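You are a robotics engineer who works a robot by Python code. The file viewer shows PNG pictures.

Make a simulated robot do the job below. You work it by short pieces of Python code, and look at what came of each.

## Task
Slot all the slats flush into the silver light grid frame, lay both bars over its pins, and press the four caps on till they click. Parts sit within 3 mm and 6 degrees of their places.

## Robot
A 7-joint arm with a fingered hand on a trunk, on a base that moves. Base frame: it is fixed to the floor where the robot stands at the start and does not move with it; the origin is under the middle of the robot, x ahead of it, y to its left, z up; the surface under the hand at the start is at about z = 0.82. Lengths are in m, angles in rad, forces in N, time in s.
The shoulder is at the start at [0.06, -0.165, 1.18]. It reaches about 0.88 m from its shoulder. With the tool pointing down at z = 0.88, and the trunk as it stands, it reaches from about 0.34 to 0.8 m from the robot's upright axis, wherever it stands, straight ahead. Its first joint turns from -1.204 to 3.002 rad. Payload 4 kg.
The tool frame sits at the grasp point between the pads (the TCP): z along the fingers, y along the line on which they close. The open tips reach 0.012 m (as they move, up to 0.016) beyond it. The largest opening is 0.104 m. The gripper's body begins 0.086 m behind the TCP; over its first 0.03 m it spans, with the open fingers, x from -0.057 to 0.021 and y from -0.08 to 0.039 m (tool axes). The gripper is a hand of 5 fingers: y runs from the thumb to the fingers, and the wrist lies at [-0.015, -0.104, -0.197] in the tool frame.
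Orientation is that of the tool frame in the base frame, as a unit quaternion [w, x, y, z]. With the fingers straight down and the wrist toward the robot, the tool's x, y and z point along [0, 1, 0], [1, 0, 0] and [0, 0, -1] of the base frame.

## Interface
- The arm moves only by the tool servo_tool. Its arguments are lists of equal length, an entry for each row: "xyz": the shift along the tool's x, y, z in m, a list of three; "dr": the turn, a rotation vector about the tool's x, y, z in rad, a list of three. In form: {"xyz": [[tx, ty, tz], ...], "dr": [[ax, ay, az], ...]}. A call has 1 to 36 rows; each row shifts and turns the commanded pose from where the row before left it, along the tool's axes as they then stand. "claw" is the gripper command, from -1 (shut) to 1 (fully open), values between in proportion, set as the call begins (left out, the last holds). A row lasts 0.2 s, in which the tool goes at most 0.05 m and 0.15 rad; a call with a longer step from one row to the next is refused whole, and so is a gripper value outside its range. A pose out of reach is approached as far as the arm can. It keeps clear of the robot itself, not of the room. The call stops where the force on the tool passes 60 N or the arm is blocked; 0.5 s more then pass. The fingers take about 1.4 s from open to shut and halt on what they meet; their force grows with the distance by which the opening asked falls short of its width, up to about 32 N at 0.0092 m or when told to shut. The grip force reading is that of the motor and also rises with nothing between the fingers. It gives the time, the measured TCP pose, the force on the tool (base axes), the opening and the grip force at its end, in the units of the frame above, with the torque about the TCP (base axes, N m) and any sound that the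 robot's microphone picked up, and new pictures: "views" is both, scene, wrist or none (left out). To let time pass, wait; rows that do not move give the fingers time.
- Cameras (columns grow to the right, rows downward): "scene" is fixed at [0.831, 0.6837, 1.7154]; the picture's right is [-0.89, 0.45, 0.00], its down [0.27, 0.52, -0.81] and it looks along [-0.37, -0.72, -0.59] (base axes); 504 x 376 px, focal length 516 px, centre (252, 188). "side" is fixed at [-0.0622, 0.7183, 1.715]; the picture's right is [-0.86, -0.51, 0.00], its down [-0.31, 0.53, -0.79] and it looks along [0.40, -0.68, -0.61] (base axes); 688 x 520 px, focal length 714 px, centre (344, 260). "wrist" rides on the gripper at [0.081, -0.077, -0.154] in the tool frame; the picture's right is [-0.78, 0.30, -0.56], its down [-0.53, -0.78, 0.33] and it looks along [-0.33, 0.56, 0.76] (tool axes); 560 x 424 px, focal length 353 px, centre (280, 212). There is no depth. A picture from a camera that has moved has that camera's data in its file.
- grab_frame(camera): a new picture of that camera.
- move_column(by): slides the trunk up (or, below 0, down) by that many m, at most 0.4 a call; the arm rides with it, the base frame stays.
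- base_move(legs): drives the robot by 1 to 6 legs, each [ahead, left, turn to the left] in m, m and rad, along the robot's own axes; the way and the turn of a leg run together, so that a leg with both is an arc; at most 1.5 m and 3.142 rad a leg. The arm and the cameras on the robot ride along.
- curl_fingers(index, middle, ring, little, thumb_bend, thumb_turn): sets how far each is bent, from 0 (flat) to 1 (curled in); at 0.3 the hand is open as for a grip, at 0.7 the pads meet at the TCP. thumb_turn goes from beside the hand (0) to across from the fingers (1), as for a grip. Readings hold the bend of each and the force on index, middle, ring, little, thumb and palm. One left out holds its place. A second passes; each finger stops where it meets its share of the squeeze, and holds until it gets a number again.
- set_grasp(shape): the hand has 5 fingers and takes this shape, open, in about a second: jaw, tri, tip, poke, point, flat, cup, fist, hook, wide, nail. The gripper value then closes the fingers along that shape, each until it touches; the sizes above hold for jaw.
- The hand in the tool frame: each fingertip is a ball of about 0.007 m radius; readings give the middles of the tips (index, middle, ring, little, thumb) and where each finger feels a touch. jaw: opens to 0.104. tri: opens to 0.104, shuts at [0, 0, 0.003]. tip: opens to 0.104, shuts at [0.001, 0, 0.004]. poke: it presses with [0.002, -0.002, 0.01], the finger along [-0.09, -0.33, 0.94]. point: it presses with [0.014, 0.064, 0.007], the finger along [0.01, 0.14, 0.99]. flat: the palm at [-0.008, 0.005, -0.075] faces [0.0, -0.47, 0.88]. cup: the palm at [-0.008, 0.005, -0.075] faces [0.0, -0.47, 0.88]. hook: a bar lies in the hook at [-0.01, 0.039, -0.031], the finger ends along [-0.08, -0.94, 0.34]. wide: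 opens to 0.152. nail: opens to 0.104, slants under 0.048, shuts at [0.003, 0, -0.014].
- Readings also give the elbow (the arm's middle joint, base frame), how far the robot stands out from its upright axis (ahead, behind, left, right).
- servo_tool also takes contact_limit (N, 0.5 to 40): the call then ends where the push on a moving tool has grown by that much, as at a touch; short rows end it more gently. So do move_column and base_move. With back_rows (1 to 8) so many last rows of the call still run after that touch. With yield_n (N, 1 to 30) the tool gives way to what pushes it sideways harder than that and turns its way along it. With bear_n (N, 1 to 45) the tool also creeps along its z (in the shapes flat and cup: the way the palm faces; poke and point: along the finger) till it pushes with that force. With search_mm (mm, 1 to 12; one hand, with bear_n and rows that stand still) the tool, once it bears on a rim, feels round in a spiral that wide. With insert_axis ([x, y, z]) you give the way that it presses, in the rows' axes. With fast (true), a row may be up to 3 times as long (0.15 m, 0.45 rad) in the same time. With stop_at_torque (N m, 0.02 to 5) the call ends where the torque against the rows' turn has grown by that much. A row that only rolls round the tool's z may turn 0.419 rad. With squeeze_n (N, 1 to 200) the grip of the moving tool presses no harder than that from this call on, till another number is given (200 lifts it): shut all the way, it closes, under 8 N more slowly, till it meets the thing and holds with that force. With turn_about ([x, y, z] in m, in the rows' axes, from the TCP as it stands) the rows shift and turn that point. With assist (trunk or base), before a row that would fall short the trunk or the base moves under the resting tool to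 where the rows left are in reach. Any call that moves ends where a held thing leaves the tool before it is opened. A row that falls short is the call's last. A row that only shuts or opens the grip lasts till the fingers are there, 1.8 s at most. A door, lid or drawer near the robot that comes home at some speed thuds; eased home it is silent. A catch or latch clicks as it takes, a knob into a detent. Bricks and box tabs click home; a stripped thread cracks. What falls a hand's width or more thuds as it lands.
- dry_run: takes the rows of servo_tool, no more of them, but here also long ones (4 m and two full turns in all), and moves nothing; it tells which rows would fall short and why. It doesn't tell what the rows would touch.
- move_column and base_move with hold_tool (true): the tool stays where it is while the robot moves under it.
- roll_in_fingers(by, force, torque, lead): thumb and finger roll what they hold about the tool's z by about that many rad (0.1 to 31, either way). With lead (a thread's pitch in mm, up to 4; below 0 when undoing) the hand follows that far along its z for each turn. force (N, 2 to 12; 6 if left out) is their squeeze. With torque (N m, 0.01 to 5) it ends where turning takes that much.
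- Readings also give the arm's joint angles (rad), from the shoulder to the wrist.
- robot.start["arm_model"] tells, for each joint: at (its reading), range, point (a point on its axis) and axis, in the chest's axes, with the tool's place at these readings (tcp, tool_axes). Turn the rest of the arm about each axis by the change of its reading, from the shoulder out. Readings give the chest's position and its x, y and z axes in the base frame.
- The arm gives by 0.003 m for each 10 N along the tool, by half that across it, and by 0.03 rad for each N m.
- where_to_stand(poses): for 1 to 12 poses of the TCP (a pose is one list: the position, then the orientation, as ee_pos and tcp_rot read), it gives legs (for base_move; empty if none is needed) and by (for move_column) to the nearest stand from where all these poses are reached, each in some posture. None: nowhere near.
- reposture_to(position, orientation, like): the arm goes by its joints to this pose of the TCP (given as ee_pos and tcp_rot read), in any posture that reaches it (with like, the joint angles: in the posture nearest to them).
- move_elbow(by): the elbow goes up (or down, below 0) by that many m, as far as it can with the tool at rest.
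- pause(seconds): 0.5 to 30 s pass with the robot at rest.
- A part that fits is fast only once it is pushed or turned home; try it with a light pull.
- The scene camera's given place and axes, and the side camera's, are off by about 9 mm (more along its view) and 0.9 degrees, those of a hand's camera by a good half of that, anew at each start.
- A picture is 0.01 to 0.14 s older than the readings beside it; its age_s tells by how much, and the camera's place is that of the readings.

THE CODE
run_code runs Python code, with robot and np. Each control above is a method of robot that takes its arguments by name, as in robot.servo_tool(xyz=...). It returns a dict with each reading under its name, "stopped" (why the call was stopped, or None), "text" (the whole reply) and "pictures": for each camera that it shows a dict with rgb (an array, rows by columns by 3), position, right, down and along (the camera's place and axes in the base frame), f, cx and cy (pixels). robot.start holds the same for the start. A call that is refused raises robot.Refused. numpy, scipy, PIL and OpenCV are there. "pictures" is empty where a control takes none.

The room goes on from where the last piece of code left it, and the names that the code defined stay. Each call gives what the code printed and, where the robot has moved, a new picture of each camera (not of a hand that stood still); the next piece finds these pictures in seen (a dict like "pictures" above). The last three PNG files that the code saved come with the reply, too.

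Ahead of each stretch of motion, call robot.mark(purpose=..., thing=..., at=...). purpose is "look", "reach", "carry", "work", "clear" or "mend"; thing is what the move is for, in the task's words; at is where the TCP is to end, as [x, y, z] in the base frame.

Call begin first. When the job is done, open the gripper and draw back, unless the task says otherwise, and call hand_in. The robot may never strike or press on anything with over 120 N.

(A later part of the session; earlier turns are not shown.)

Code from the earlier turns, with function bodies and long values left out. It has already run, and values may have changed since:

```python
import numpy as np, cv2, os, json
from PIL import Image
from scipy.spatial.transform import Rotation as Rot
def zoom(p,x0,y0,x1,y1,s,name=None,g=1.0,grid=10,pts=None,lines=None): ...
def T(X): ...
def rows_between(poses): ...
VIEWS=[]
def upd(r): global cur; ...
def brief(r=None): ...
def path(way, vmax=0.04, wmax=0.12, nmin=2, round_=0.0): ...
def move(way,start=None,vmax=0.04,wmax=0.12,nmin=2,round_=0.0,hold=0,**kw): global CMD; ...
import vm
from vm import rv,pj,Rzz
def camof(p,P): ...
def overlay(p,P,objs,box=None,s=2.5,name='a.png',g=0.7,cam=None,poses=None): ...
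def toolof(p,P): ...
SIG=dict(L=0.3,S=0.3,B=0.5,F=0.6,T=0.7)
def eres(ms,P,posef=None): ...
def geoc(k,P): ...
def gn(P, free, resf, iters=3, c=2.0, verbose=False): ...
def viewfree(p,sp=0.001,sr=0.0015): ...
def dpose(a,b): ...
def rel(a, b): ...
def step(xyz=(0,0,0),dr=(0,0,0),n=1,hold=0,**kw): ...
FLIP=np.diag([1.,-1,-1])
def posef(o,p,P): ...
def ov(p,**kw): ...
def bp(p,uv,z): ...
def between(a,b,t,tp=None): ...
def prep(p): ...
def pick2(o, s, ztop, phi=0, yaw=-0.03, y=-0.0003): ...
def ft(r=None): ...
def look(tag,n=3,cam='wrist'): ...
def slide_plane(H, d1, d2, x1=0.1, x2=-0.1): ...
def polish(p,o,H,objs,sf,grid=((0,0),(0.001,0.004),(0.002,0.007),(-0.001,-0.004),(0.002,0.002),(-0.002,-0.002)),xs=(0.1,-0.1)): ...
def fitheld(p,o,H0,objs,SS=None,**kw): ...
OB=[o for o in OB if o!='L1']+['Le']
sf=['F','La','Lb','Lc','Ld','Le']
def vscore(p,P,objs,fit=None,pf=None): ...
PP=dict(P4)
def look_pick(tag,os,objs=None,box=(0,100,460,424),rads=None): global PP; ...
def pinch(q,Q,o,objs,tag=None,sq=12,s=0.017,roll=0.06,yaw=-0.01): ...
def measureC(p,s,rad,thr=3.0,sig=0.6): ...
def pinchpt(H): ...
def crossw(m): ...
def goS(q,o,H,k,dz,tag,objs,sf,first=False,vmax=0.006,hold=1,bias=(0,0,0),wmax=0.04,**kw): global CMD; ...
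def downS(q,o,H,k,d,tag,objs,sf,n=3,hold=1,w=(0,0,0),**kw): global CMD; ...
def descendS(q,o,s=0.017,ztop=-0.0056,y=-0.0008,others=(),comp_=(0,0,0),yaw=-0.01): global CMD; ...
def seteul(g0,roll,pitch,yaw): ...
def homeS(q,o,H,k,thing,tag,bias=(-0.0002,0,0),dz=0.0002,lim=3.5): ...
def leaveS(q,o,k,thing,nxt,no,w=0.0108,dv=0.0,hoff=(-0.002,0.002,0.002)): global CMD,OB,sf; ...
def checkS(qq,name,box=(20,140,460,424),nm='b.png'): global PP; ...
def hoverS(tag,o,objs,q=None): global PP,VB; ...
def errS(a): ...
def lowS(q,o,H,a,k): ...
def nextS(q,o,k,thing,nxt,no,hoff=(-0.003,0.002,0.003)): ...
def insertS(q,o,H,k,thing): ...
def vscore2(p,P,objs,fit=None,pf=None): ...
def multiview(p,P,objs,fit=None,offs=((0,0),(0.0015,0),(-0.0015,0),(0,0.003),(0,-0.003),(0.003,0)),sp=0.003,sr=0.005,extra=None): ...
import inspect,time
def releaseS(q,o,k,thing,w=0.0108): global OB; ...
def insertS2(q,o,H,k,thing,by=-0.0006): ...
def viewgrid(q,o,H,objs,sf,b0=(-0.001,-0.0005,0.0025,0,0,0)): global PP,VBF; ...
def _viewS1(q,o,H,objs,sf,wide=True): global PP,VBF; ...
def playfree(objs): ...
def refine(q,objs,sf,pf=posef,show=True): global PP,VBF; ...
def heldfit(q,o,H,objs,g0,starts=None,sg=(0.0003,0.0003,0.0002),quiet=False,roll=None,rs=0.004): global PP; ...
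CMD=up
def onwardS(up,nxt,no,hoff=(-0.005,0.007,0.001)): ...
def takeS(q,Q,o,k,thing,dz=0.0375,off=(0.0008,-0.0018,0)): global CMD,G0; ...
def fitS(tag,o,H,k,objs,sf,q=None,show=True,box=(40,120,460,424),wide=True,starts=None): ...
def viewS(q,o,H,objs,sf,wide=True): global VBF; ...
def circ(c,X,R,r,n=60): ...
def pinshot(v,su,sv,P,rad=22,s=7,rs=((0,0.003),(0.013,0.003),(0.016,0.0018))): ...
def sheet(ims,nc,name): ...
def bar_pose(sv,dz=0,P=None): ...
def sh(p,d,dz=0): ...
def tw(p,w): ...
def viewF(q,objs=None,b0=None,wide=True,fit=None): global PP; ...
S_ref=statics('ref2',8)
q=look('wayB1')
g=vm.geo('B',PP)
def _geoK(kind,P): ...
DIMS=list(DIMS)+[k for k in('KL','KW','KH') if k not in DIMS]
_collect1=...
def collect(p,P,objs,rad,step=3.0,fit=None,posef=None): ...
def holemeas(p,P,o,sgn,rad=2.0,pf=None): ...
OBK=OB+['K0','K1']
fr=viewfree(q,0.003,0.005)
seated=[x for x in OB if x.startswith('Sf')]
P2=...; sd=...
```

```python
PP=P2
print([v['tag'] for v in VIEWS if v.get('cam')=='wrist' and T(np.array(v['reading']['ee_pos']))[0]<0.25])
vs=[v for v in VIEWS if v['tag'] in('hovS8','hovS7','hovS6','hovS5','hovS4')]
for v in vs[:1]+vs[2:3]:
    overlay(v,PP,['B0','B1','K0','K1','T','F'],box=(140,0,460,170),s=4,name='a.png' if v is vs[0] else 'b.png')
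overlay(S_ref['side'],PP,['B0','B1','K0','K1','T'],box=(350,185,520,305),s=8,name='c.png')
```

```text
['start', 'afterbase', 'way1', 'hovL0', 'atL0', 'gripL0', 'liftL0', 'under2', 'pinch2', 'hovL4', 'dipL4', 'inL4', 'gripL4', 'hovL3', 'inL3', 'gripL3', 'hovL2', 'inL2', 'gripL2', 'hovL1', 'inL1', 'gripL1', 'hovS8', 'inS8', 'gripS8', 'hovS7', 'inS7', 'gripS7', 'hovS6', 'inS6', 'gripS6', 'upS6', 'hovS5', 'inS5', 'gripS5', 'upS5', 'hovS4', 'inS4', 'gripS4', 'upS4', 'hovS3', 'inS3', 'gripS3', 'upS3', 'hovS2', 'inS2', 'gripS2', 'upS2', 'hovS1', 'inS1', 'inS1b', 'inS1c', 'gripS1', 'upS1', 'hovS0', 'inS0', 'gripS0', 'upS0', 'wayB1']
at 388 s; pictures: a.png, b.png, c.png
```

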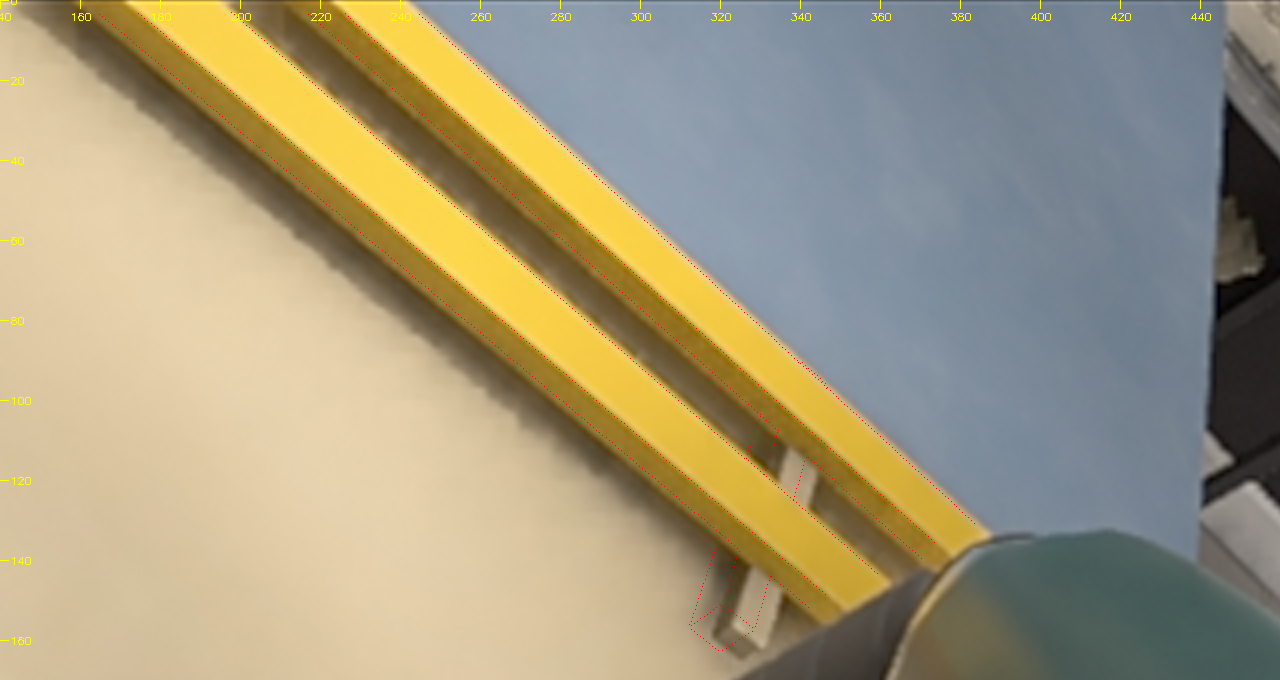

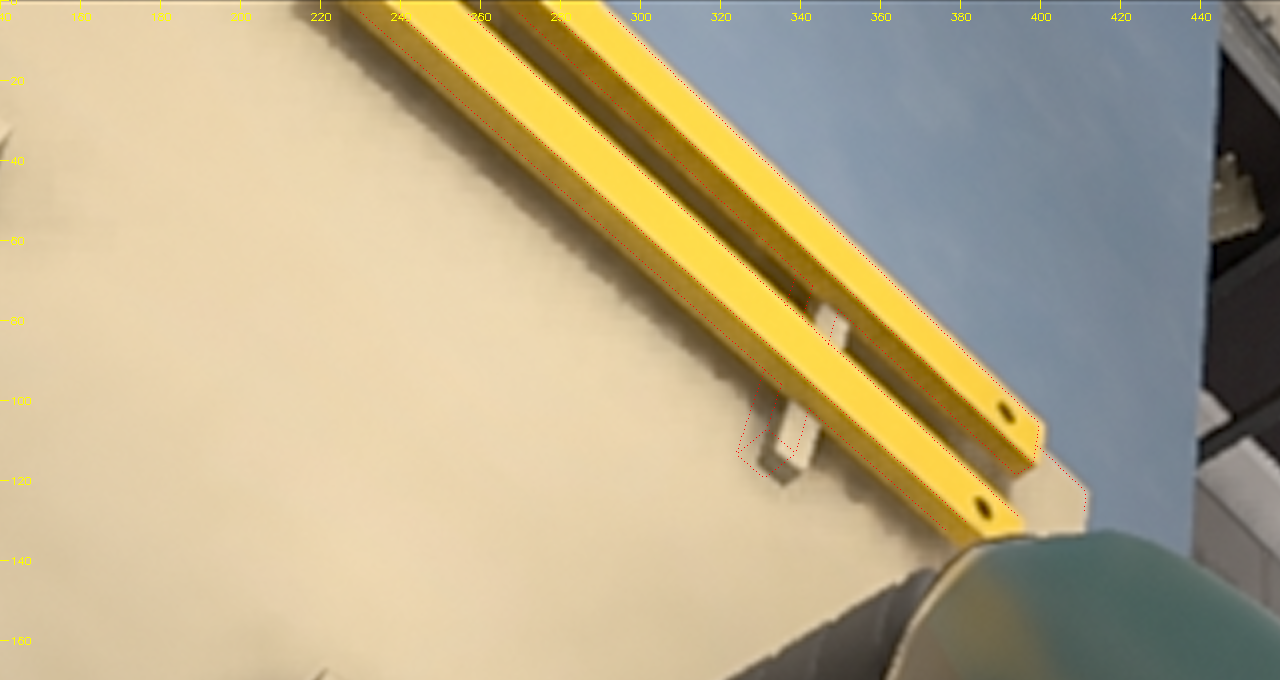

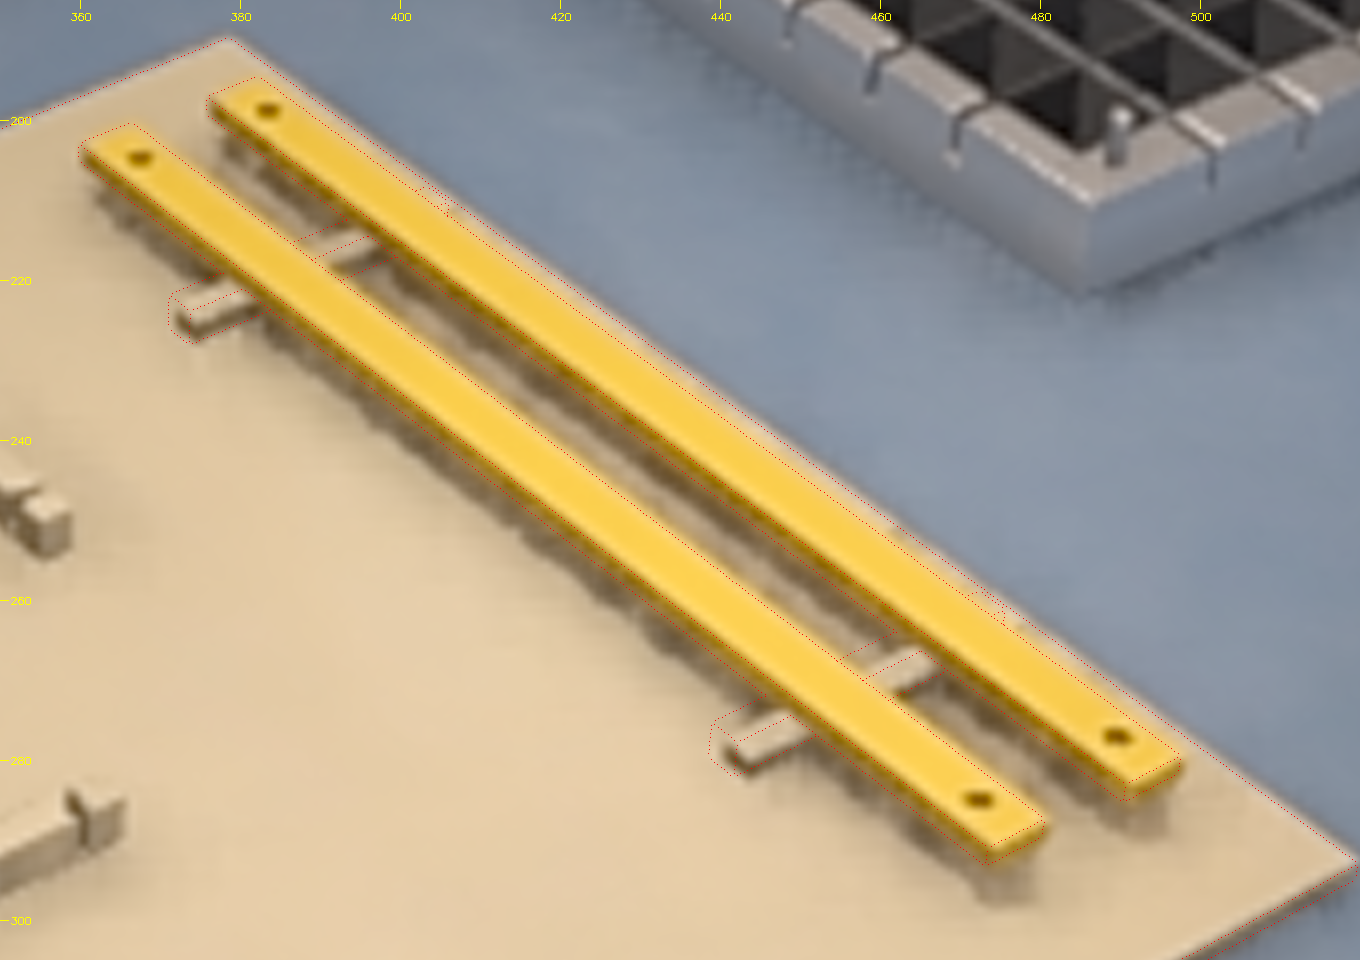

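```python
vs=[v for v in VIEWS if v['tag'] in('hovS8','inS8','hovS7','hovS6','hovS5')]
P2=dict(PP);P2.update({'BH':0.0078,'KH':0.008,'K0.z':0.8378,'K1.z':0.8378,'K1.v':0.4135,'K0.v':0.6330,'K0.u':0.1598,'K1.u':0.1615})
fr={}
for v in vs+[q]: fr.update(viewfree(v,0.003,0.005))
for o in('B0','B1'):
    for k,s_0 in(('u',0.001),('v',0.0015),('a',0.003)): fr[f'{o}.{k}']=(P2[f'{o}.{k}'],s_0)
for o in('K0','K1'):
    for k,s_0 in(('u',0.003),('v',0.003),('a',0.01),('z',0.002)): fr[f'{o}.{k}']=(P2[f'{o}.{k}'],s_0)
fr.update({'BH':(0.007,0.002),'BW':(0.018,0.0003),'zb':(PP['zb'],0.002),'KL':(0.087,0.004),'KW':(0.0088,0.001)})
def rackobjs(v):
    n=int(v['tag'][-1]);return ['S%d'%i for i in range(n+1)]
for rad in (2.5,2,1.5,1.3):
    ms=collect(q,P2,OBK,rad,fit=['F','B0','B1','T','K0','K1']+sf[1:]+seated);hs=[holemeas(q,P2,o,1,rad) for o in('B0','B1')]
    for v in vs:
        v['held']=None;ob=rackobjs(v)+['B0','B1','K0','K1','T'];ms+=collect(v,P2,ob,rad,fit=ob)
    P2,sd,r_=gn(P2,fr,lambda P:(lambda a:(a,len(a)))(np.r_[eres(ms,P)*0.5,np.concatenate([h(P) for h in hs])*0.5]),1,c=1.5)
for k in fr:
    if not k.startswith(('hov','in')): print(k,round(P2[k]*1000,2),'d',round((P2[k]-PP[k])*1000,2),'+-',round(sd[k]*1000,2))
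for m in ms:
    if m['o'][0]=='B':
        r_=eres([m],P2)*0.5;lo=m['la'][:,2]<-0.001
        print(m['p']['tag'],m['o'],'top',np.round(np.median(r_[~lo]),2),'low',np.round(np.median(r_[lo]),2) if lo.any() else None,lo.sum())
overlay(q,P2,OBK,box=(0,140,240,370),s=5,name='a.png');overlay(vs[3],P2,['B0','B1','K0','K1','T','F'],box=(290,40,420,140),s=9,name='b.png');Image.fromarray(zoom(q,20,145,110,215,13,None,0.8)).save('c.png')
```

```text
wayB1.0 0.37 d -0.08 +- 0.12
wayB1.1 -0.13 d -0.44 +- 0.31
wayB1.2 1.31 d 0.25 +- 0.22
wayB1.3 0.68 d 0.61 +- 0.77
wayB1.4 1.61 d 0.45 +- 0.52
wayB1.5 -1.24 d 1.14 +- 0.61
B0.u 142.13 d -0.21 +- 0.15
B0.v 523.21 d -0.41 +- 0.19
B0.a 1577.6 d 1.61 +- 0.6
B1.u 184.51 d -0.2 +- 0.16
B1.v 521.5 d -0.37 +- 0.17
B1.a 1576.92 d 0.83 +- 0.58
K0.u 159.77 d 1.07 +- 0.48
K0.v 632.55 d -0.79 +- 0.28
K0.a 5.9 d 1.1 +- 3.16
K0.z 836.8 d -3.87 +- 1.55
K1.u 159.2 d -0.97 +- 0.78
K1.v 415.29 d -0.96 +- 0.55
K1.a -1.56 d -9.87 +- 6.92
K1.z 839.94 d -0.73 +- 0.66
BH 7.35 d 1.7 +- 0.05
BW 18.01 d -0.01 +- 0.05
zb 847.03 d 0.99 +- 0.16
KL 89.5 d 1.89 +- 0.72
KW 9.46 d 0.19 +- 0.16
wayB1 B0 top -0.16 low 1.37 50
wayB1 B1 top 0.22 low 0.31 82
hovS8 B0 top -0.02 low 0.0 75
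hovS8 B1 top 0.09 low -0.03 67
inS8 B0 top -0.11 low -0.1 66
inS8 B1 top 0.05 low -0.08 58
hovS7 B0 top -0.19 low -0.11 69
hovS7 B1 top -0.06 low -0.01 59
hovS6 B0 top -0.19 low -0.11 62
hovS6 B1 top -0.08 low -0.05 56
hovS5 B0 top -0.21 low -0.15 60
hovS5 B1 top -0.09 low -0.04 47
at 388 s; pictures: a.png, b.png, c.png
```

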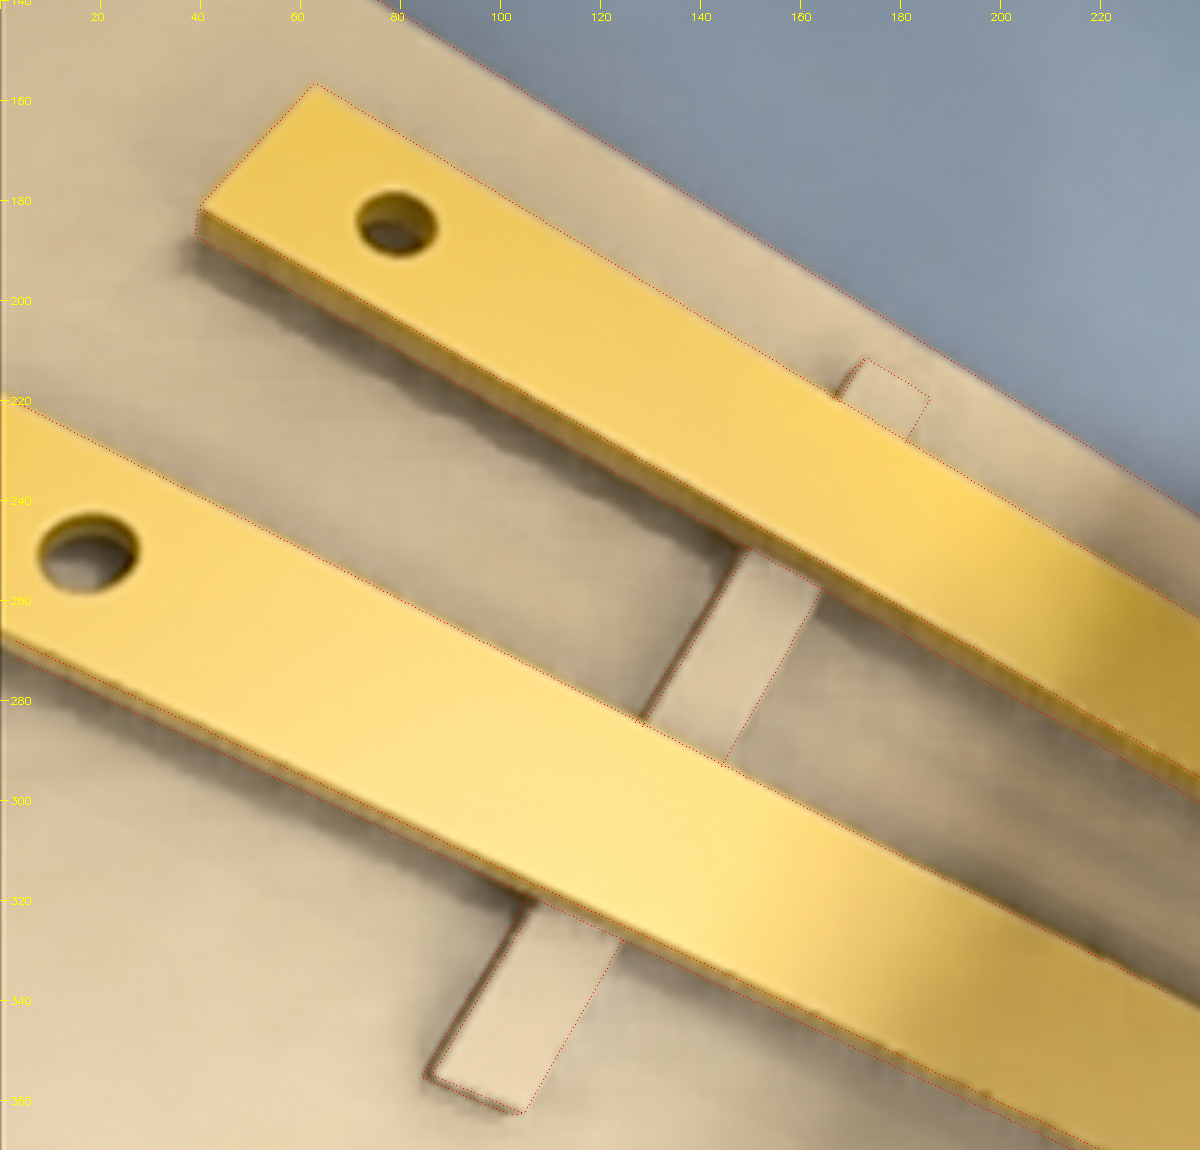

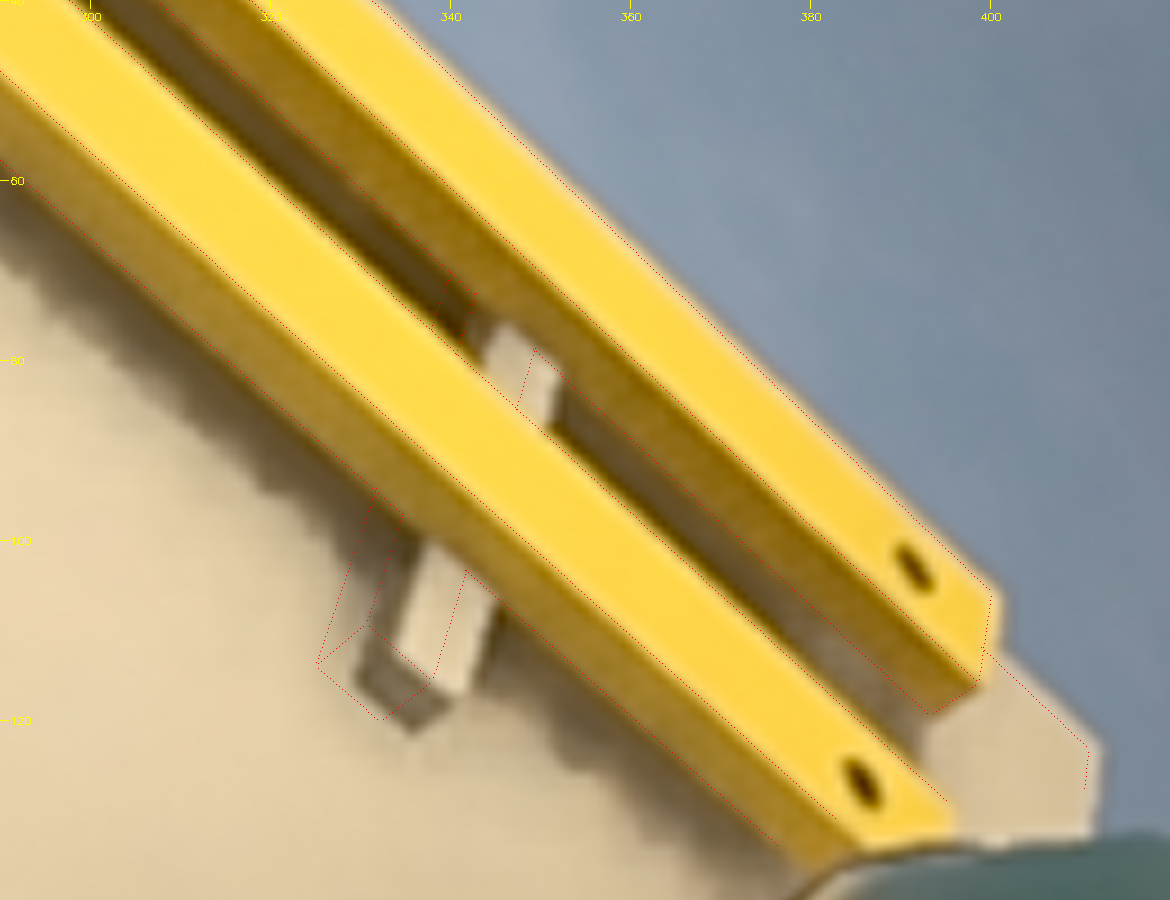

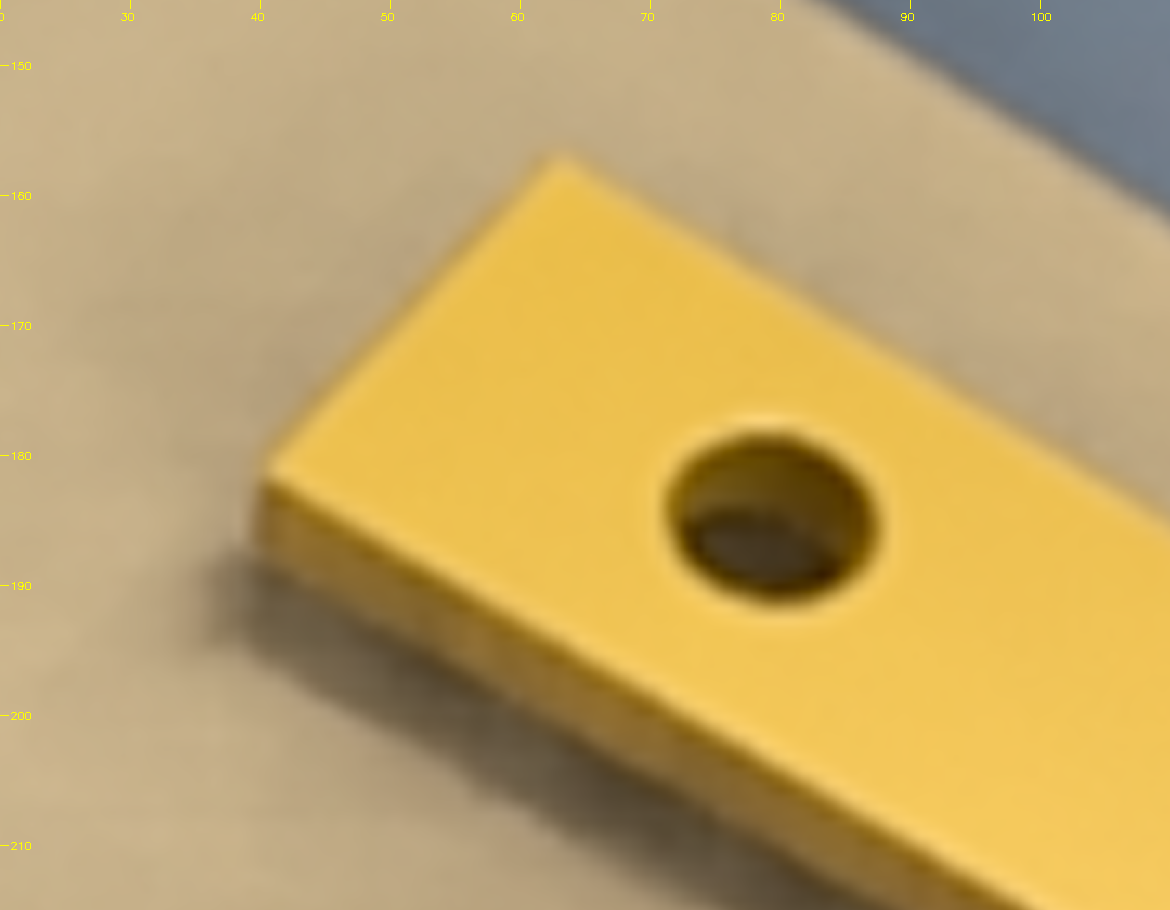

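```python
P2.update({'K1.v':0.4118,'K1.u':0.1612,'K1.a':0.006,'K0.z':-0.0076,'K1.z':-0.0076});P2['_zof']=dict(P2['_zof'],K0='zb',K1='zb')
for k in('K0.z','K1.z'): fr.pop(k)
fr['zb']=(0.8462,0.0004);fr['K1.v']=(0.4125,0.003);fr['K1.a']=(0.006,0.003);fr['K0.a']=(0.006,0.003);fr['BH']=(0.0077,0.0002)
for rad in (2.5,2,1.5,1.3):
    ms=collect(q,P2,OBK,rad,fit=['F','B0','B1','T','K0','K1']+sf[1:]+seated);hs=[holemeas(q,P2,o,1,rad) for o in('B0','B1')]
    for v in vs:
        ob=rackobjs(v)+['B0','B1','K0','K1','T'];ms+=collect(v,P2,ob,rad,fit=ob)
    P2,sd,r_=gn(P2,fr,lambda P:(lambda a:(a,len(a)))(np.r_[eres(ms,P)*0.5,np.concatenate([h(P) for h in hs])*0.5]),1,c=1.5)
for k in fr:
    if not k.startswith(('hov','in')): print(k,round(P2[k]*1000,2),'+-',round(sd[k]*1000,2))
PP=P2;PP['BH']=0.0076
overlay(q,P2,OBK,box=(340,330,470,424),s=7,name='a.png');overlay(vs[3],P2,['B0','B1','K0','K1','T','F'],box=(290,40,420,140),s=7,name='b.png');overlay(S_ref['side'],PP,['B0','B1','K0','K1','T'],box=(350,185,520,305),s=7,name='c.png')
```

```text
wayB1.0 0.56 +- 0.12
wayB1.1 0.37 +- 0.3
wayB1.2 2.16 +- 0.21
wayB1.3 -1.97 +- 0.75
wayB1.4 4.09 +- 0.47
wayB1.5 -1.21 +- 0.61
B0.u 142.28 +- 0.14
B0.v 523.33 +- 0.19
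B0.a 1579.04 +- 0.58
B1.u 184.72 +- 0.15
B1.v 521.62 +- 0.17
B1.a 1577.7 +- 0.57
K0.u 159.01 +- 0.26
K0.v 632.72 +- 0.18
K0.a 6.17 +- 2.23
K1.u 159.92 +- 0.55
K1.v 411.29 +- 0.18
K1.a 7.2 +- 2.72
BH 7.35 +- 0.05
BW 18.02 +- 0.05
zb 846.71 +- 0.15
KL 88.84 +- 0.43
KW 9.46 +- 0.14
at 388 s; pictures: a.png, b.png, c.png
```

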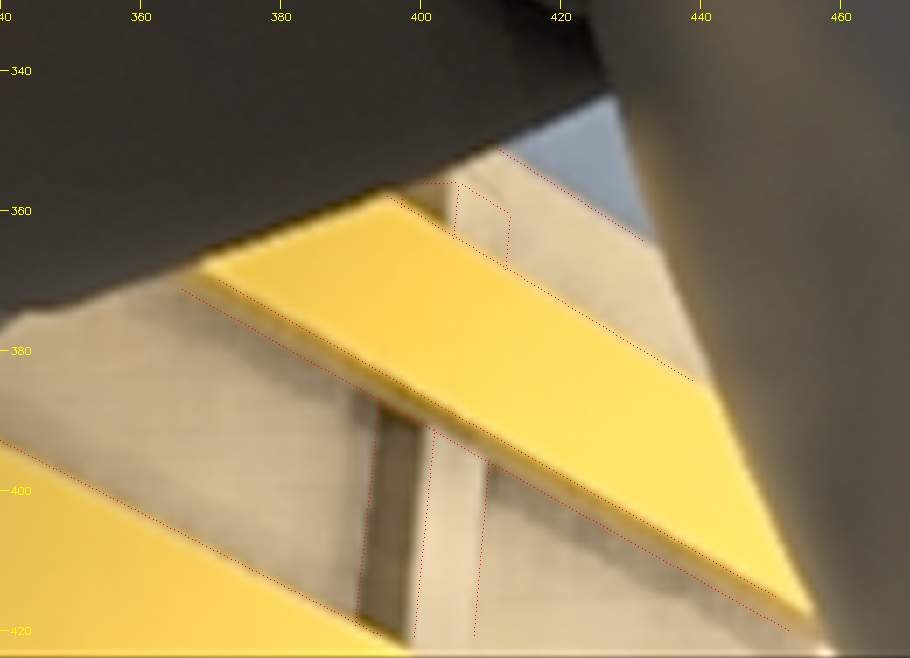

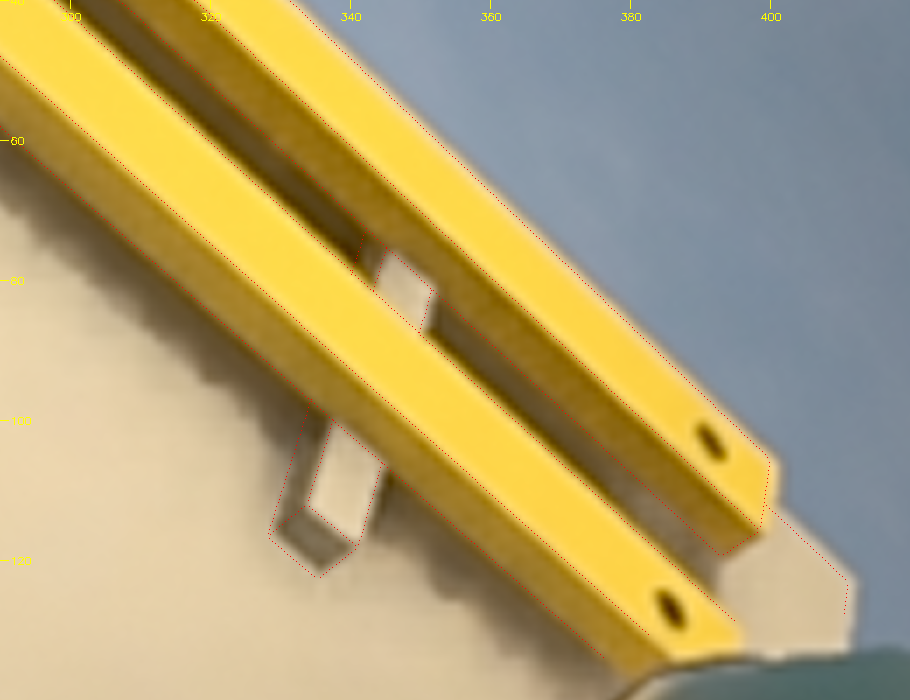

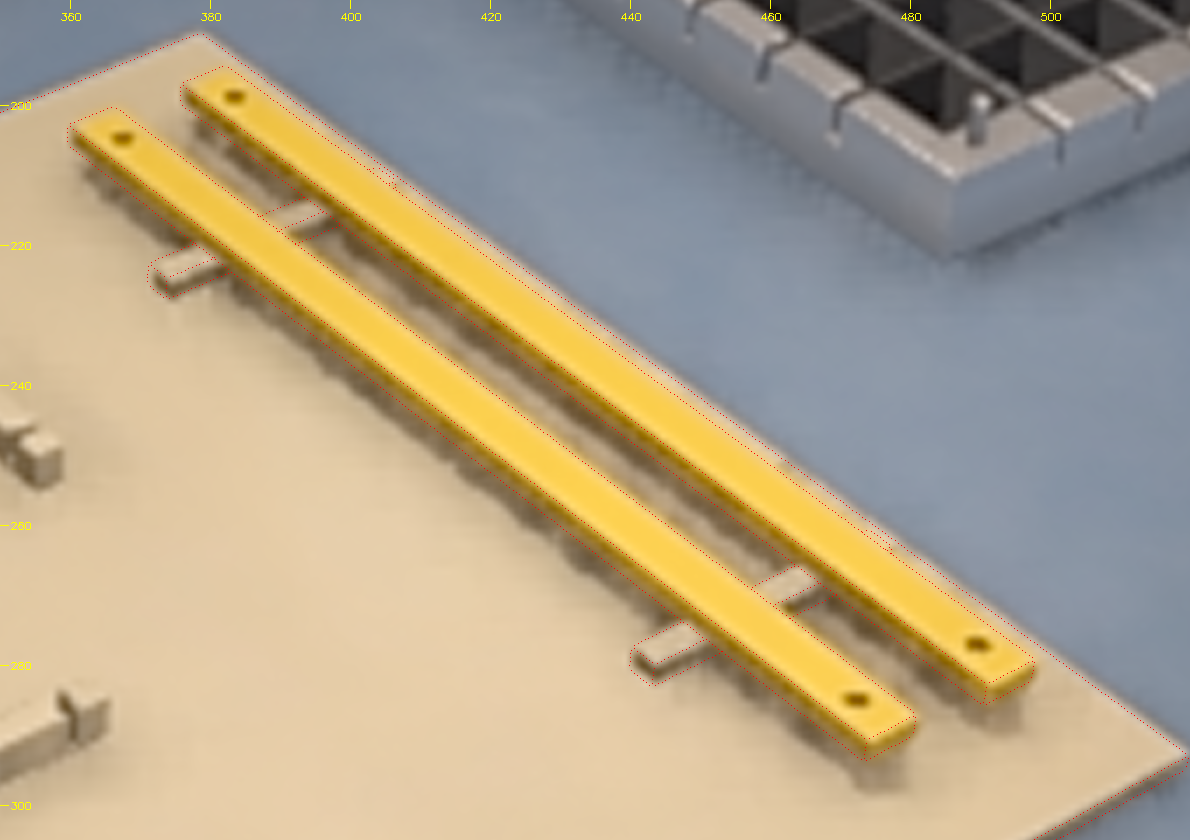

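```python
OB=OBK
def fitT(q,fit=None,b0=None):
    seated=[x for x in OB if x.startswith('Sf')]
    return viewF(q,objs=OB,b0=b0 if b0 is not None else (0.0005,-0.0005,0.001,0,0.001,-0.001),fit=fit or [x for x in OB if x[0] in 'FBTKL' and x!=q.get('held')]+seated)
def tipsB(o,q,P=None):
    P=P or PP;t=np.array(q['reading']['fingertips'])[[0,1,4]];a=rel(vm.opose(o,P),toolof(q,P));X=(a[0]+t@a[1].T)*1000
    print(np.round(X,1),'rpy',np.round(Rot.from_matrix(a[1]@FLIP.T).as_euler('xyz')*1000,1));return X
hv=pick2('B1',0,0.018,yaw=0,y=0)
now=toolof(q,PP);m1=between(now,hv,0.75,0.75);m1=(np.r_[m1[0][:2],0.876],m1[1])
r=move([m1,hv],start=now,vmax=0.025,round_=1.0,hold=1)
q=look('hovB1');fitT(q);tipsB('B1',q);ov(q,objs=OB,box=(0,0,470,424),s=2.6,name='a.png')
```

```text
t 389.1 uvz [0.1878 0.5211 0.8618] yaw -89.58 F [0.5, 1.0, -0.5] Tq [-0.01, -0.01, 0.0] w 0.0283 gf 0.1 stop None {}
  view scores [3790, 1327, 3835, 4410, 3533, 1336, 3895, 932, 3864, 3922, 2960, 1319, 3959] [-1.6  4.4  3.8 -4.8  6.6 -1.6] med 0.32 vis-cmd (array([1.9 , 3.65, 1.94]), array([-4.6,  5.8, -4.1]))
[[ 11.5 -22.   15.6]
 [ -5.3 -23.   16.2]
 [  4.1  20.5  16.8]] rpy [ 5.8  4.6 -4.1]
at 389 s; pictures: scene, wrist, side, a.png
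```

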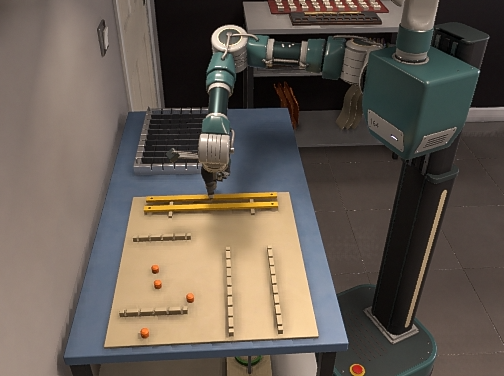

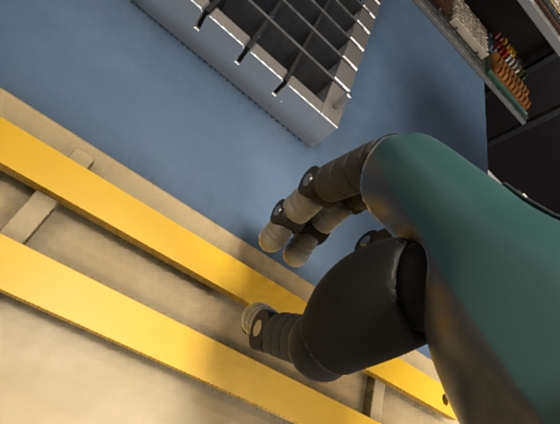

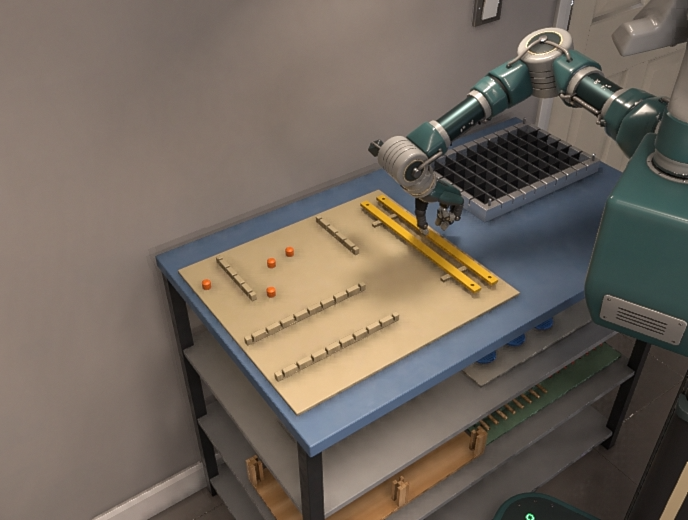

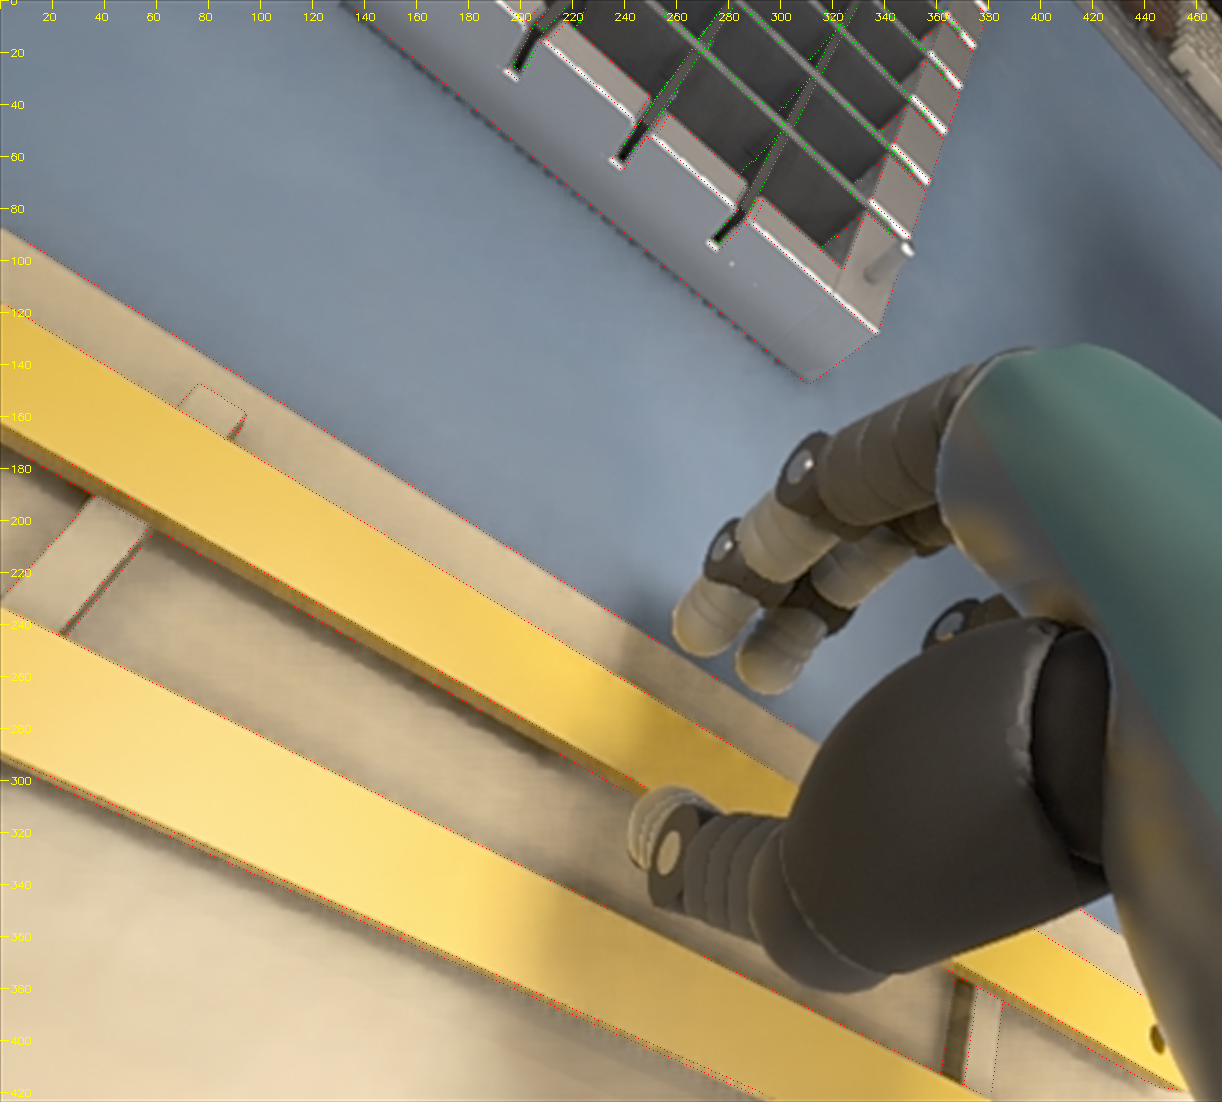

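```python
def descendB(q,o,s=0.0,depth=0.0034,y=0.0,comp_=(0,0,0),tag=None):
    global CMD
    now=toolof(q,PP);t=np.array(q['reading']['fingertips'])[[0,1,4]];c=(t[:2].mean(0)+t[2])/2;c[0]=0.0
    po=vm.opose(o,PP);R=po[1]@FLIP.T;g=po[0]+po[1]@[s,y,-depth]
    if Rot.from_matrix(R@now[1].T).magnitude()<0.012: R=now[1]
    tg=(g-R@c+np.array(comp_),R);w1=(np.r_[tg[0][:2],now[0][2]-0.003],tg[1])
    ps=[now,w1]+path([w1,tg],0.006,0.12)[1:];xyz,dr=rows_between(ps)
    upd(robot.servo_tool(xyz=xyz,dr=dr,contact_limit=4));CMD=tg;brief();ft()
    b0=[PP[f"{q['tag']}.{j}"] for j in range(6)]
    q2=look(tag or 'in'+o);fitT(q2,b0=b0);tipsB(o,q2);print('  asked',dpose(tg,now),'got',dpose(toolof(q2,PP),now));ov(q2,objs=OB,box=(0,0,470,424),s=2.6,name='a.png');return q2
q=descendB(q,'B1',s=0.0003,depth=0.0034,y=-0.0006)
```

```text
t 390.8 uvz [0.1876 0.5179 0.8422] yaw -89.58 F [0.0, -0.6, -0.5] Tq [0.02, -0.03, 0.01] w 0.0283 gf 0.0 stop None {}
390.8 0.0 [0.0, 0.0] 0.1 [[8.0, 20.1, 4.2], [-8.8, 21.1, 3.7], [0.4, -22.4, 3.3]] 
  view scores [3944, 3939, 1596, 3525, 3943, 3951, 4050, 1301, 1573, 3474, 3944, 3998, 1260] [-0.3  2.1  2.9 -2.7  8.2 -2.8] med 0.29 vis-cmd (array([-0.41, -3.24, -1.35]), array([-0.1,  2.9,  0. ]))
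[[  5.  -21.2  -5.5]
 [-11.8 -22.1  -5. ]
 [ -2.5  21.3  -4.2]] rpy [ 8.7  4.6 -4. ]
  asked (array([ -0.38,  -3.33, -19.72]), array([0., 0., 0.])) got (array([ -0.78,  -6.57, -21.07]), array([-0.1,  2.9,  0. ]))
at 391 s; pictures: scene, wrist, side, a.png
```

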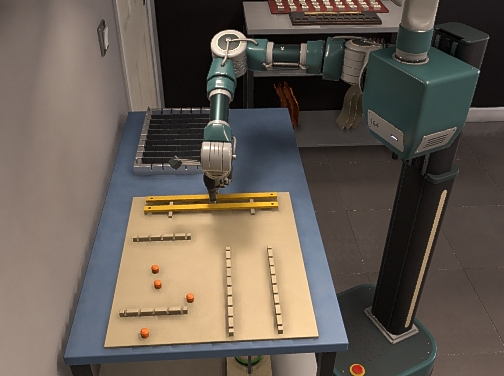

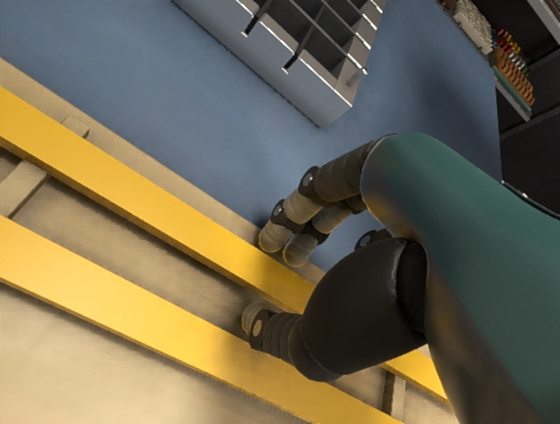

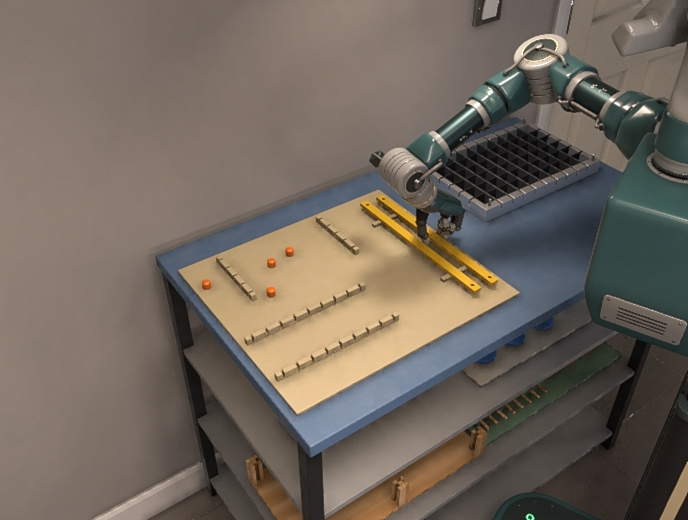

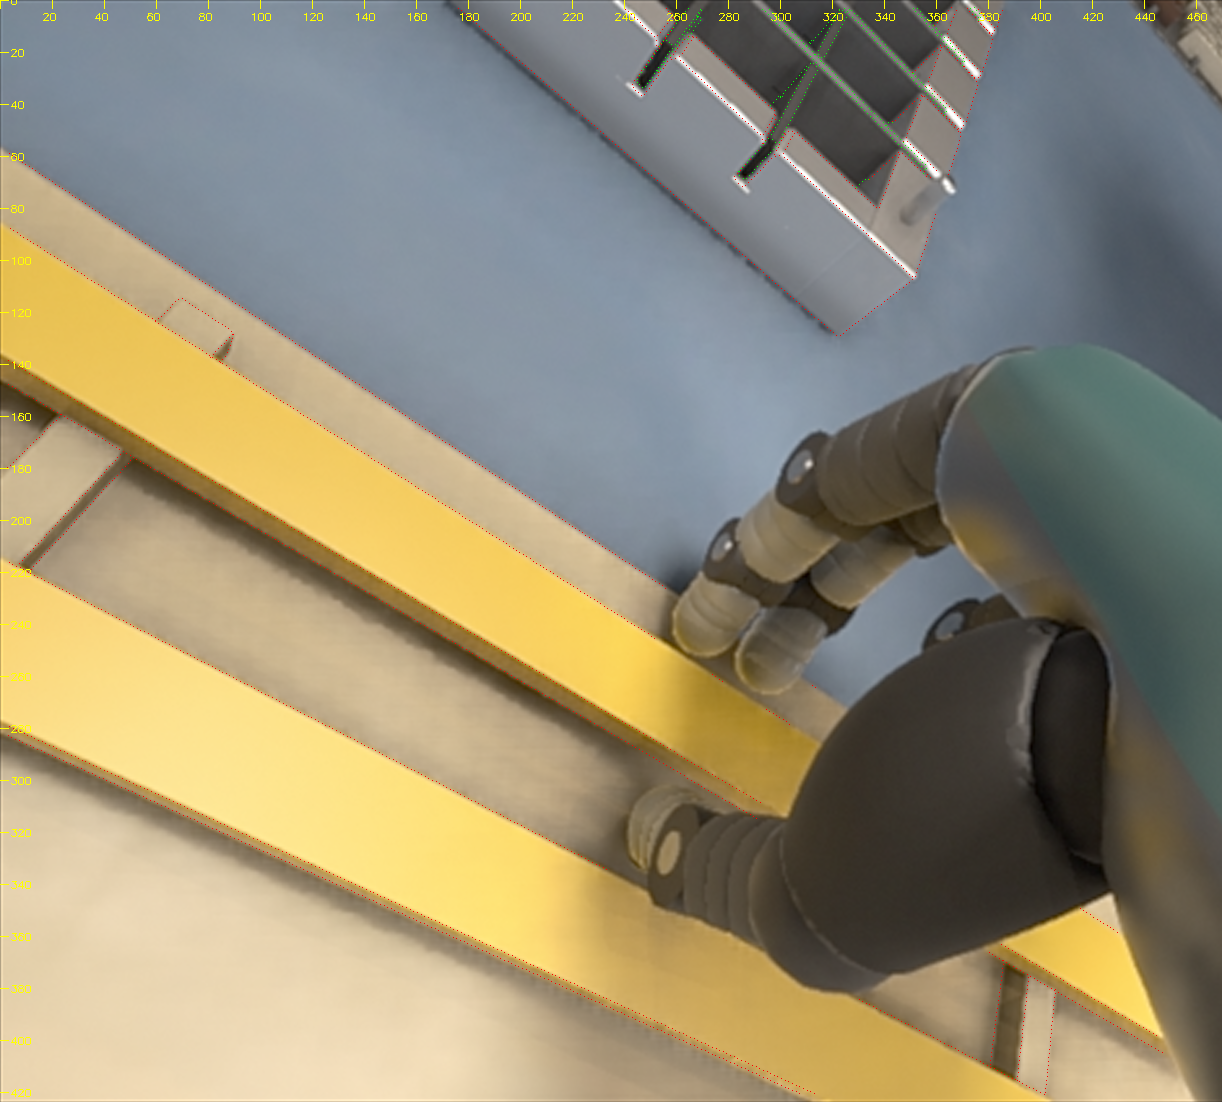

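```python
q_in=q
r=step(claw=-1,squeeze_n=13,hold=1);ft()
q=look('gripB1');b0=[PP[f"{q_in['tag']}.{j}"] for j in range(6)]
v=fitT(q,b0=b0,fit=[x for x in OB if x[0] in 'FBTKL' and x!='B1']+seated)
def fitbar(q,o,P,sv=1e-5,pri=None):
    fr={f'{o}.u':(P[o+'.u'],0.002),f'{o}.v':(P[o+'.v'],sv),f'{o}.a':(P[o+'.a'],0.02),f'{o}.z':(P.get(o+'.z',0),0.0005),f'{o}.p':(0,0.002),f'{o}.r':(0,0.03)};fr.update(pri or {})
    P2=dict(P)
    for k in fr: P2.setdefault(k,0.0)
    for rad in (4,3,2,1.5):
        ms=collect(q,P2,OB,rad,fit=[o],step=2);P2,sd,r_=gn(P2,fr,lambda P:(lambda a:(a,len(a)))(eres(ms,P)*0.5),1,c=1.5*max(1,rad/2))
    print(' ',o,{k.split('.')[1]:round((P2[k]-P.get(k,0))*1000,2) for k in fr},'med',round(np.median(np.abs(r_)),2));return P2
Q=fitbar(q,'B1',PP);tipsB('B1',q,Q);overlay(q,Q,OB,box=(0,60,470,424),s=2.6,name='a.png')
```

```text
t 392.1 uvz [0.1877 0.5181 0.8422] yaw -89.72 F [-0.1, 0.5, 0.5] Tq [-0.03, 0.02, -0.03] w 0.0156 gf 13.5 stop None {}
392.1 13.5 [5.2, 5.2] 10.2 [[9.3, 15.2, 3.5], [-8.1, 14.1, 2.7], [-0.1, -14.0, 1.8]] [[8.9, 9.2, 3.8], [-8.1, 8.5, 2.5], [0.1, -8.7, 2.2]]
  view scores [3270, 3293, 3274, 3272, 3270, 3279, 3260, 3290, 2409, 3007, 3002, 3305, 3204] [ 0.1  1.9  3.  -3.9  9.1 -2.2] med 0.27 vis-cmd (array([ 0.03, -3.49, -1.21]), array([-1.1,  4. ,  0.2]))
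  B1 {'u': 2.82, 'v': 0.0, 'a': 16.12, 'z': -0.73, 'p': 1.28, 'r': 36.85} med 0.08
[[  5.8 -14.1  -3.4]
 [-11.5 -12.7  -2.6]
 [ -3.   15.3  -2.5]] rpy [-27.    3.7 -20.2]
at 392 s; pictures: scene, wrist, side, a.png
```

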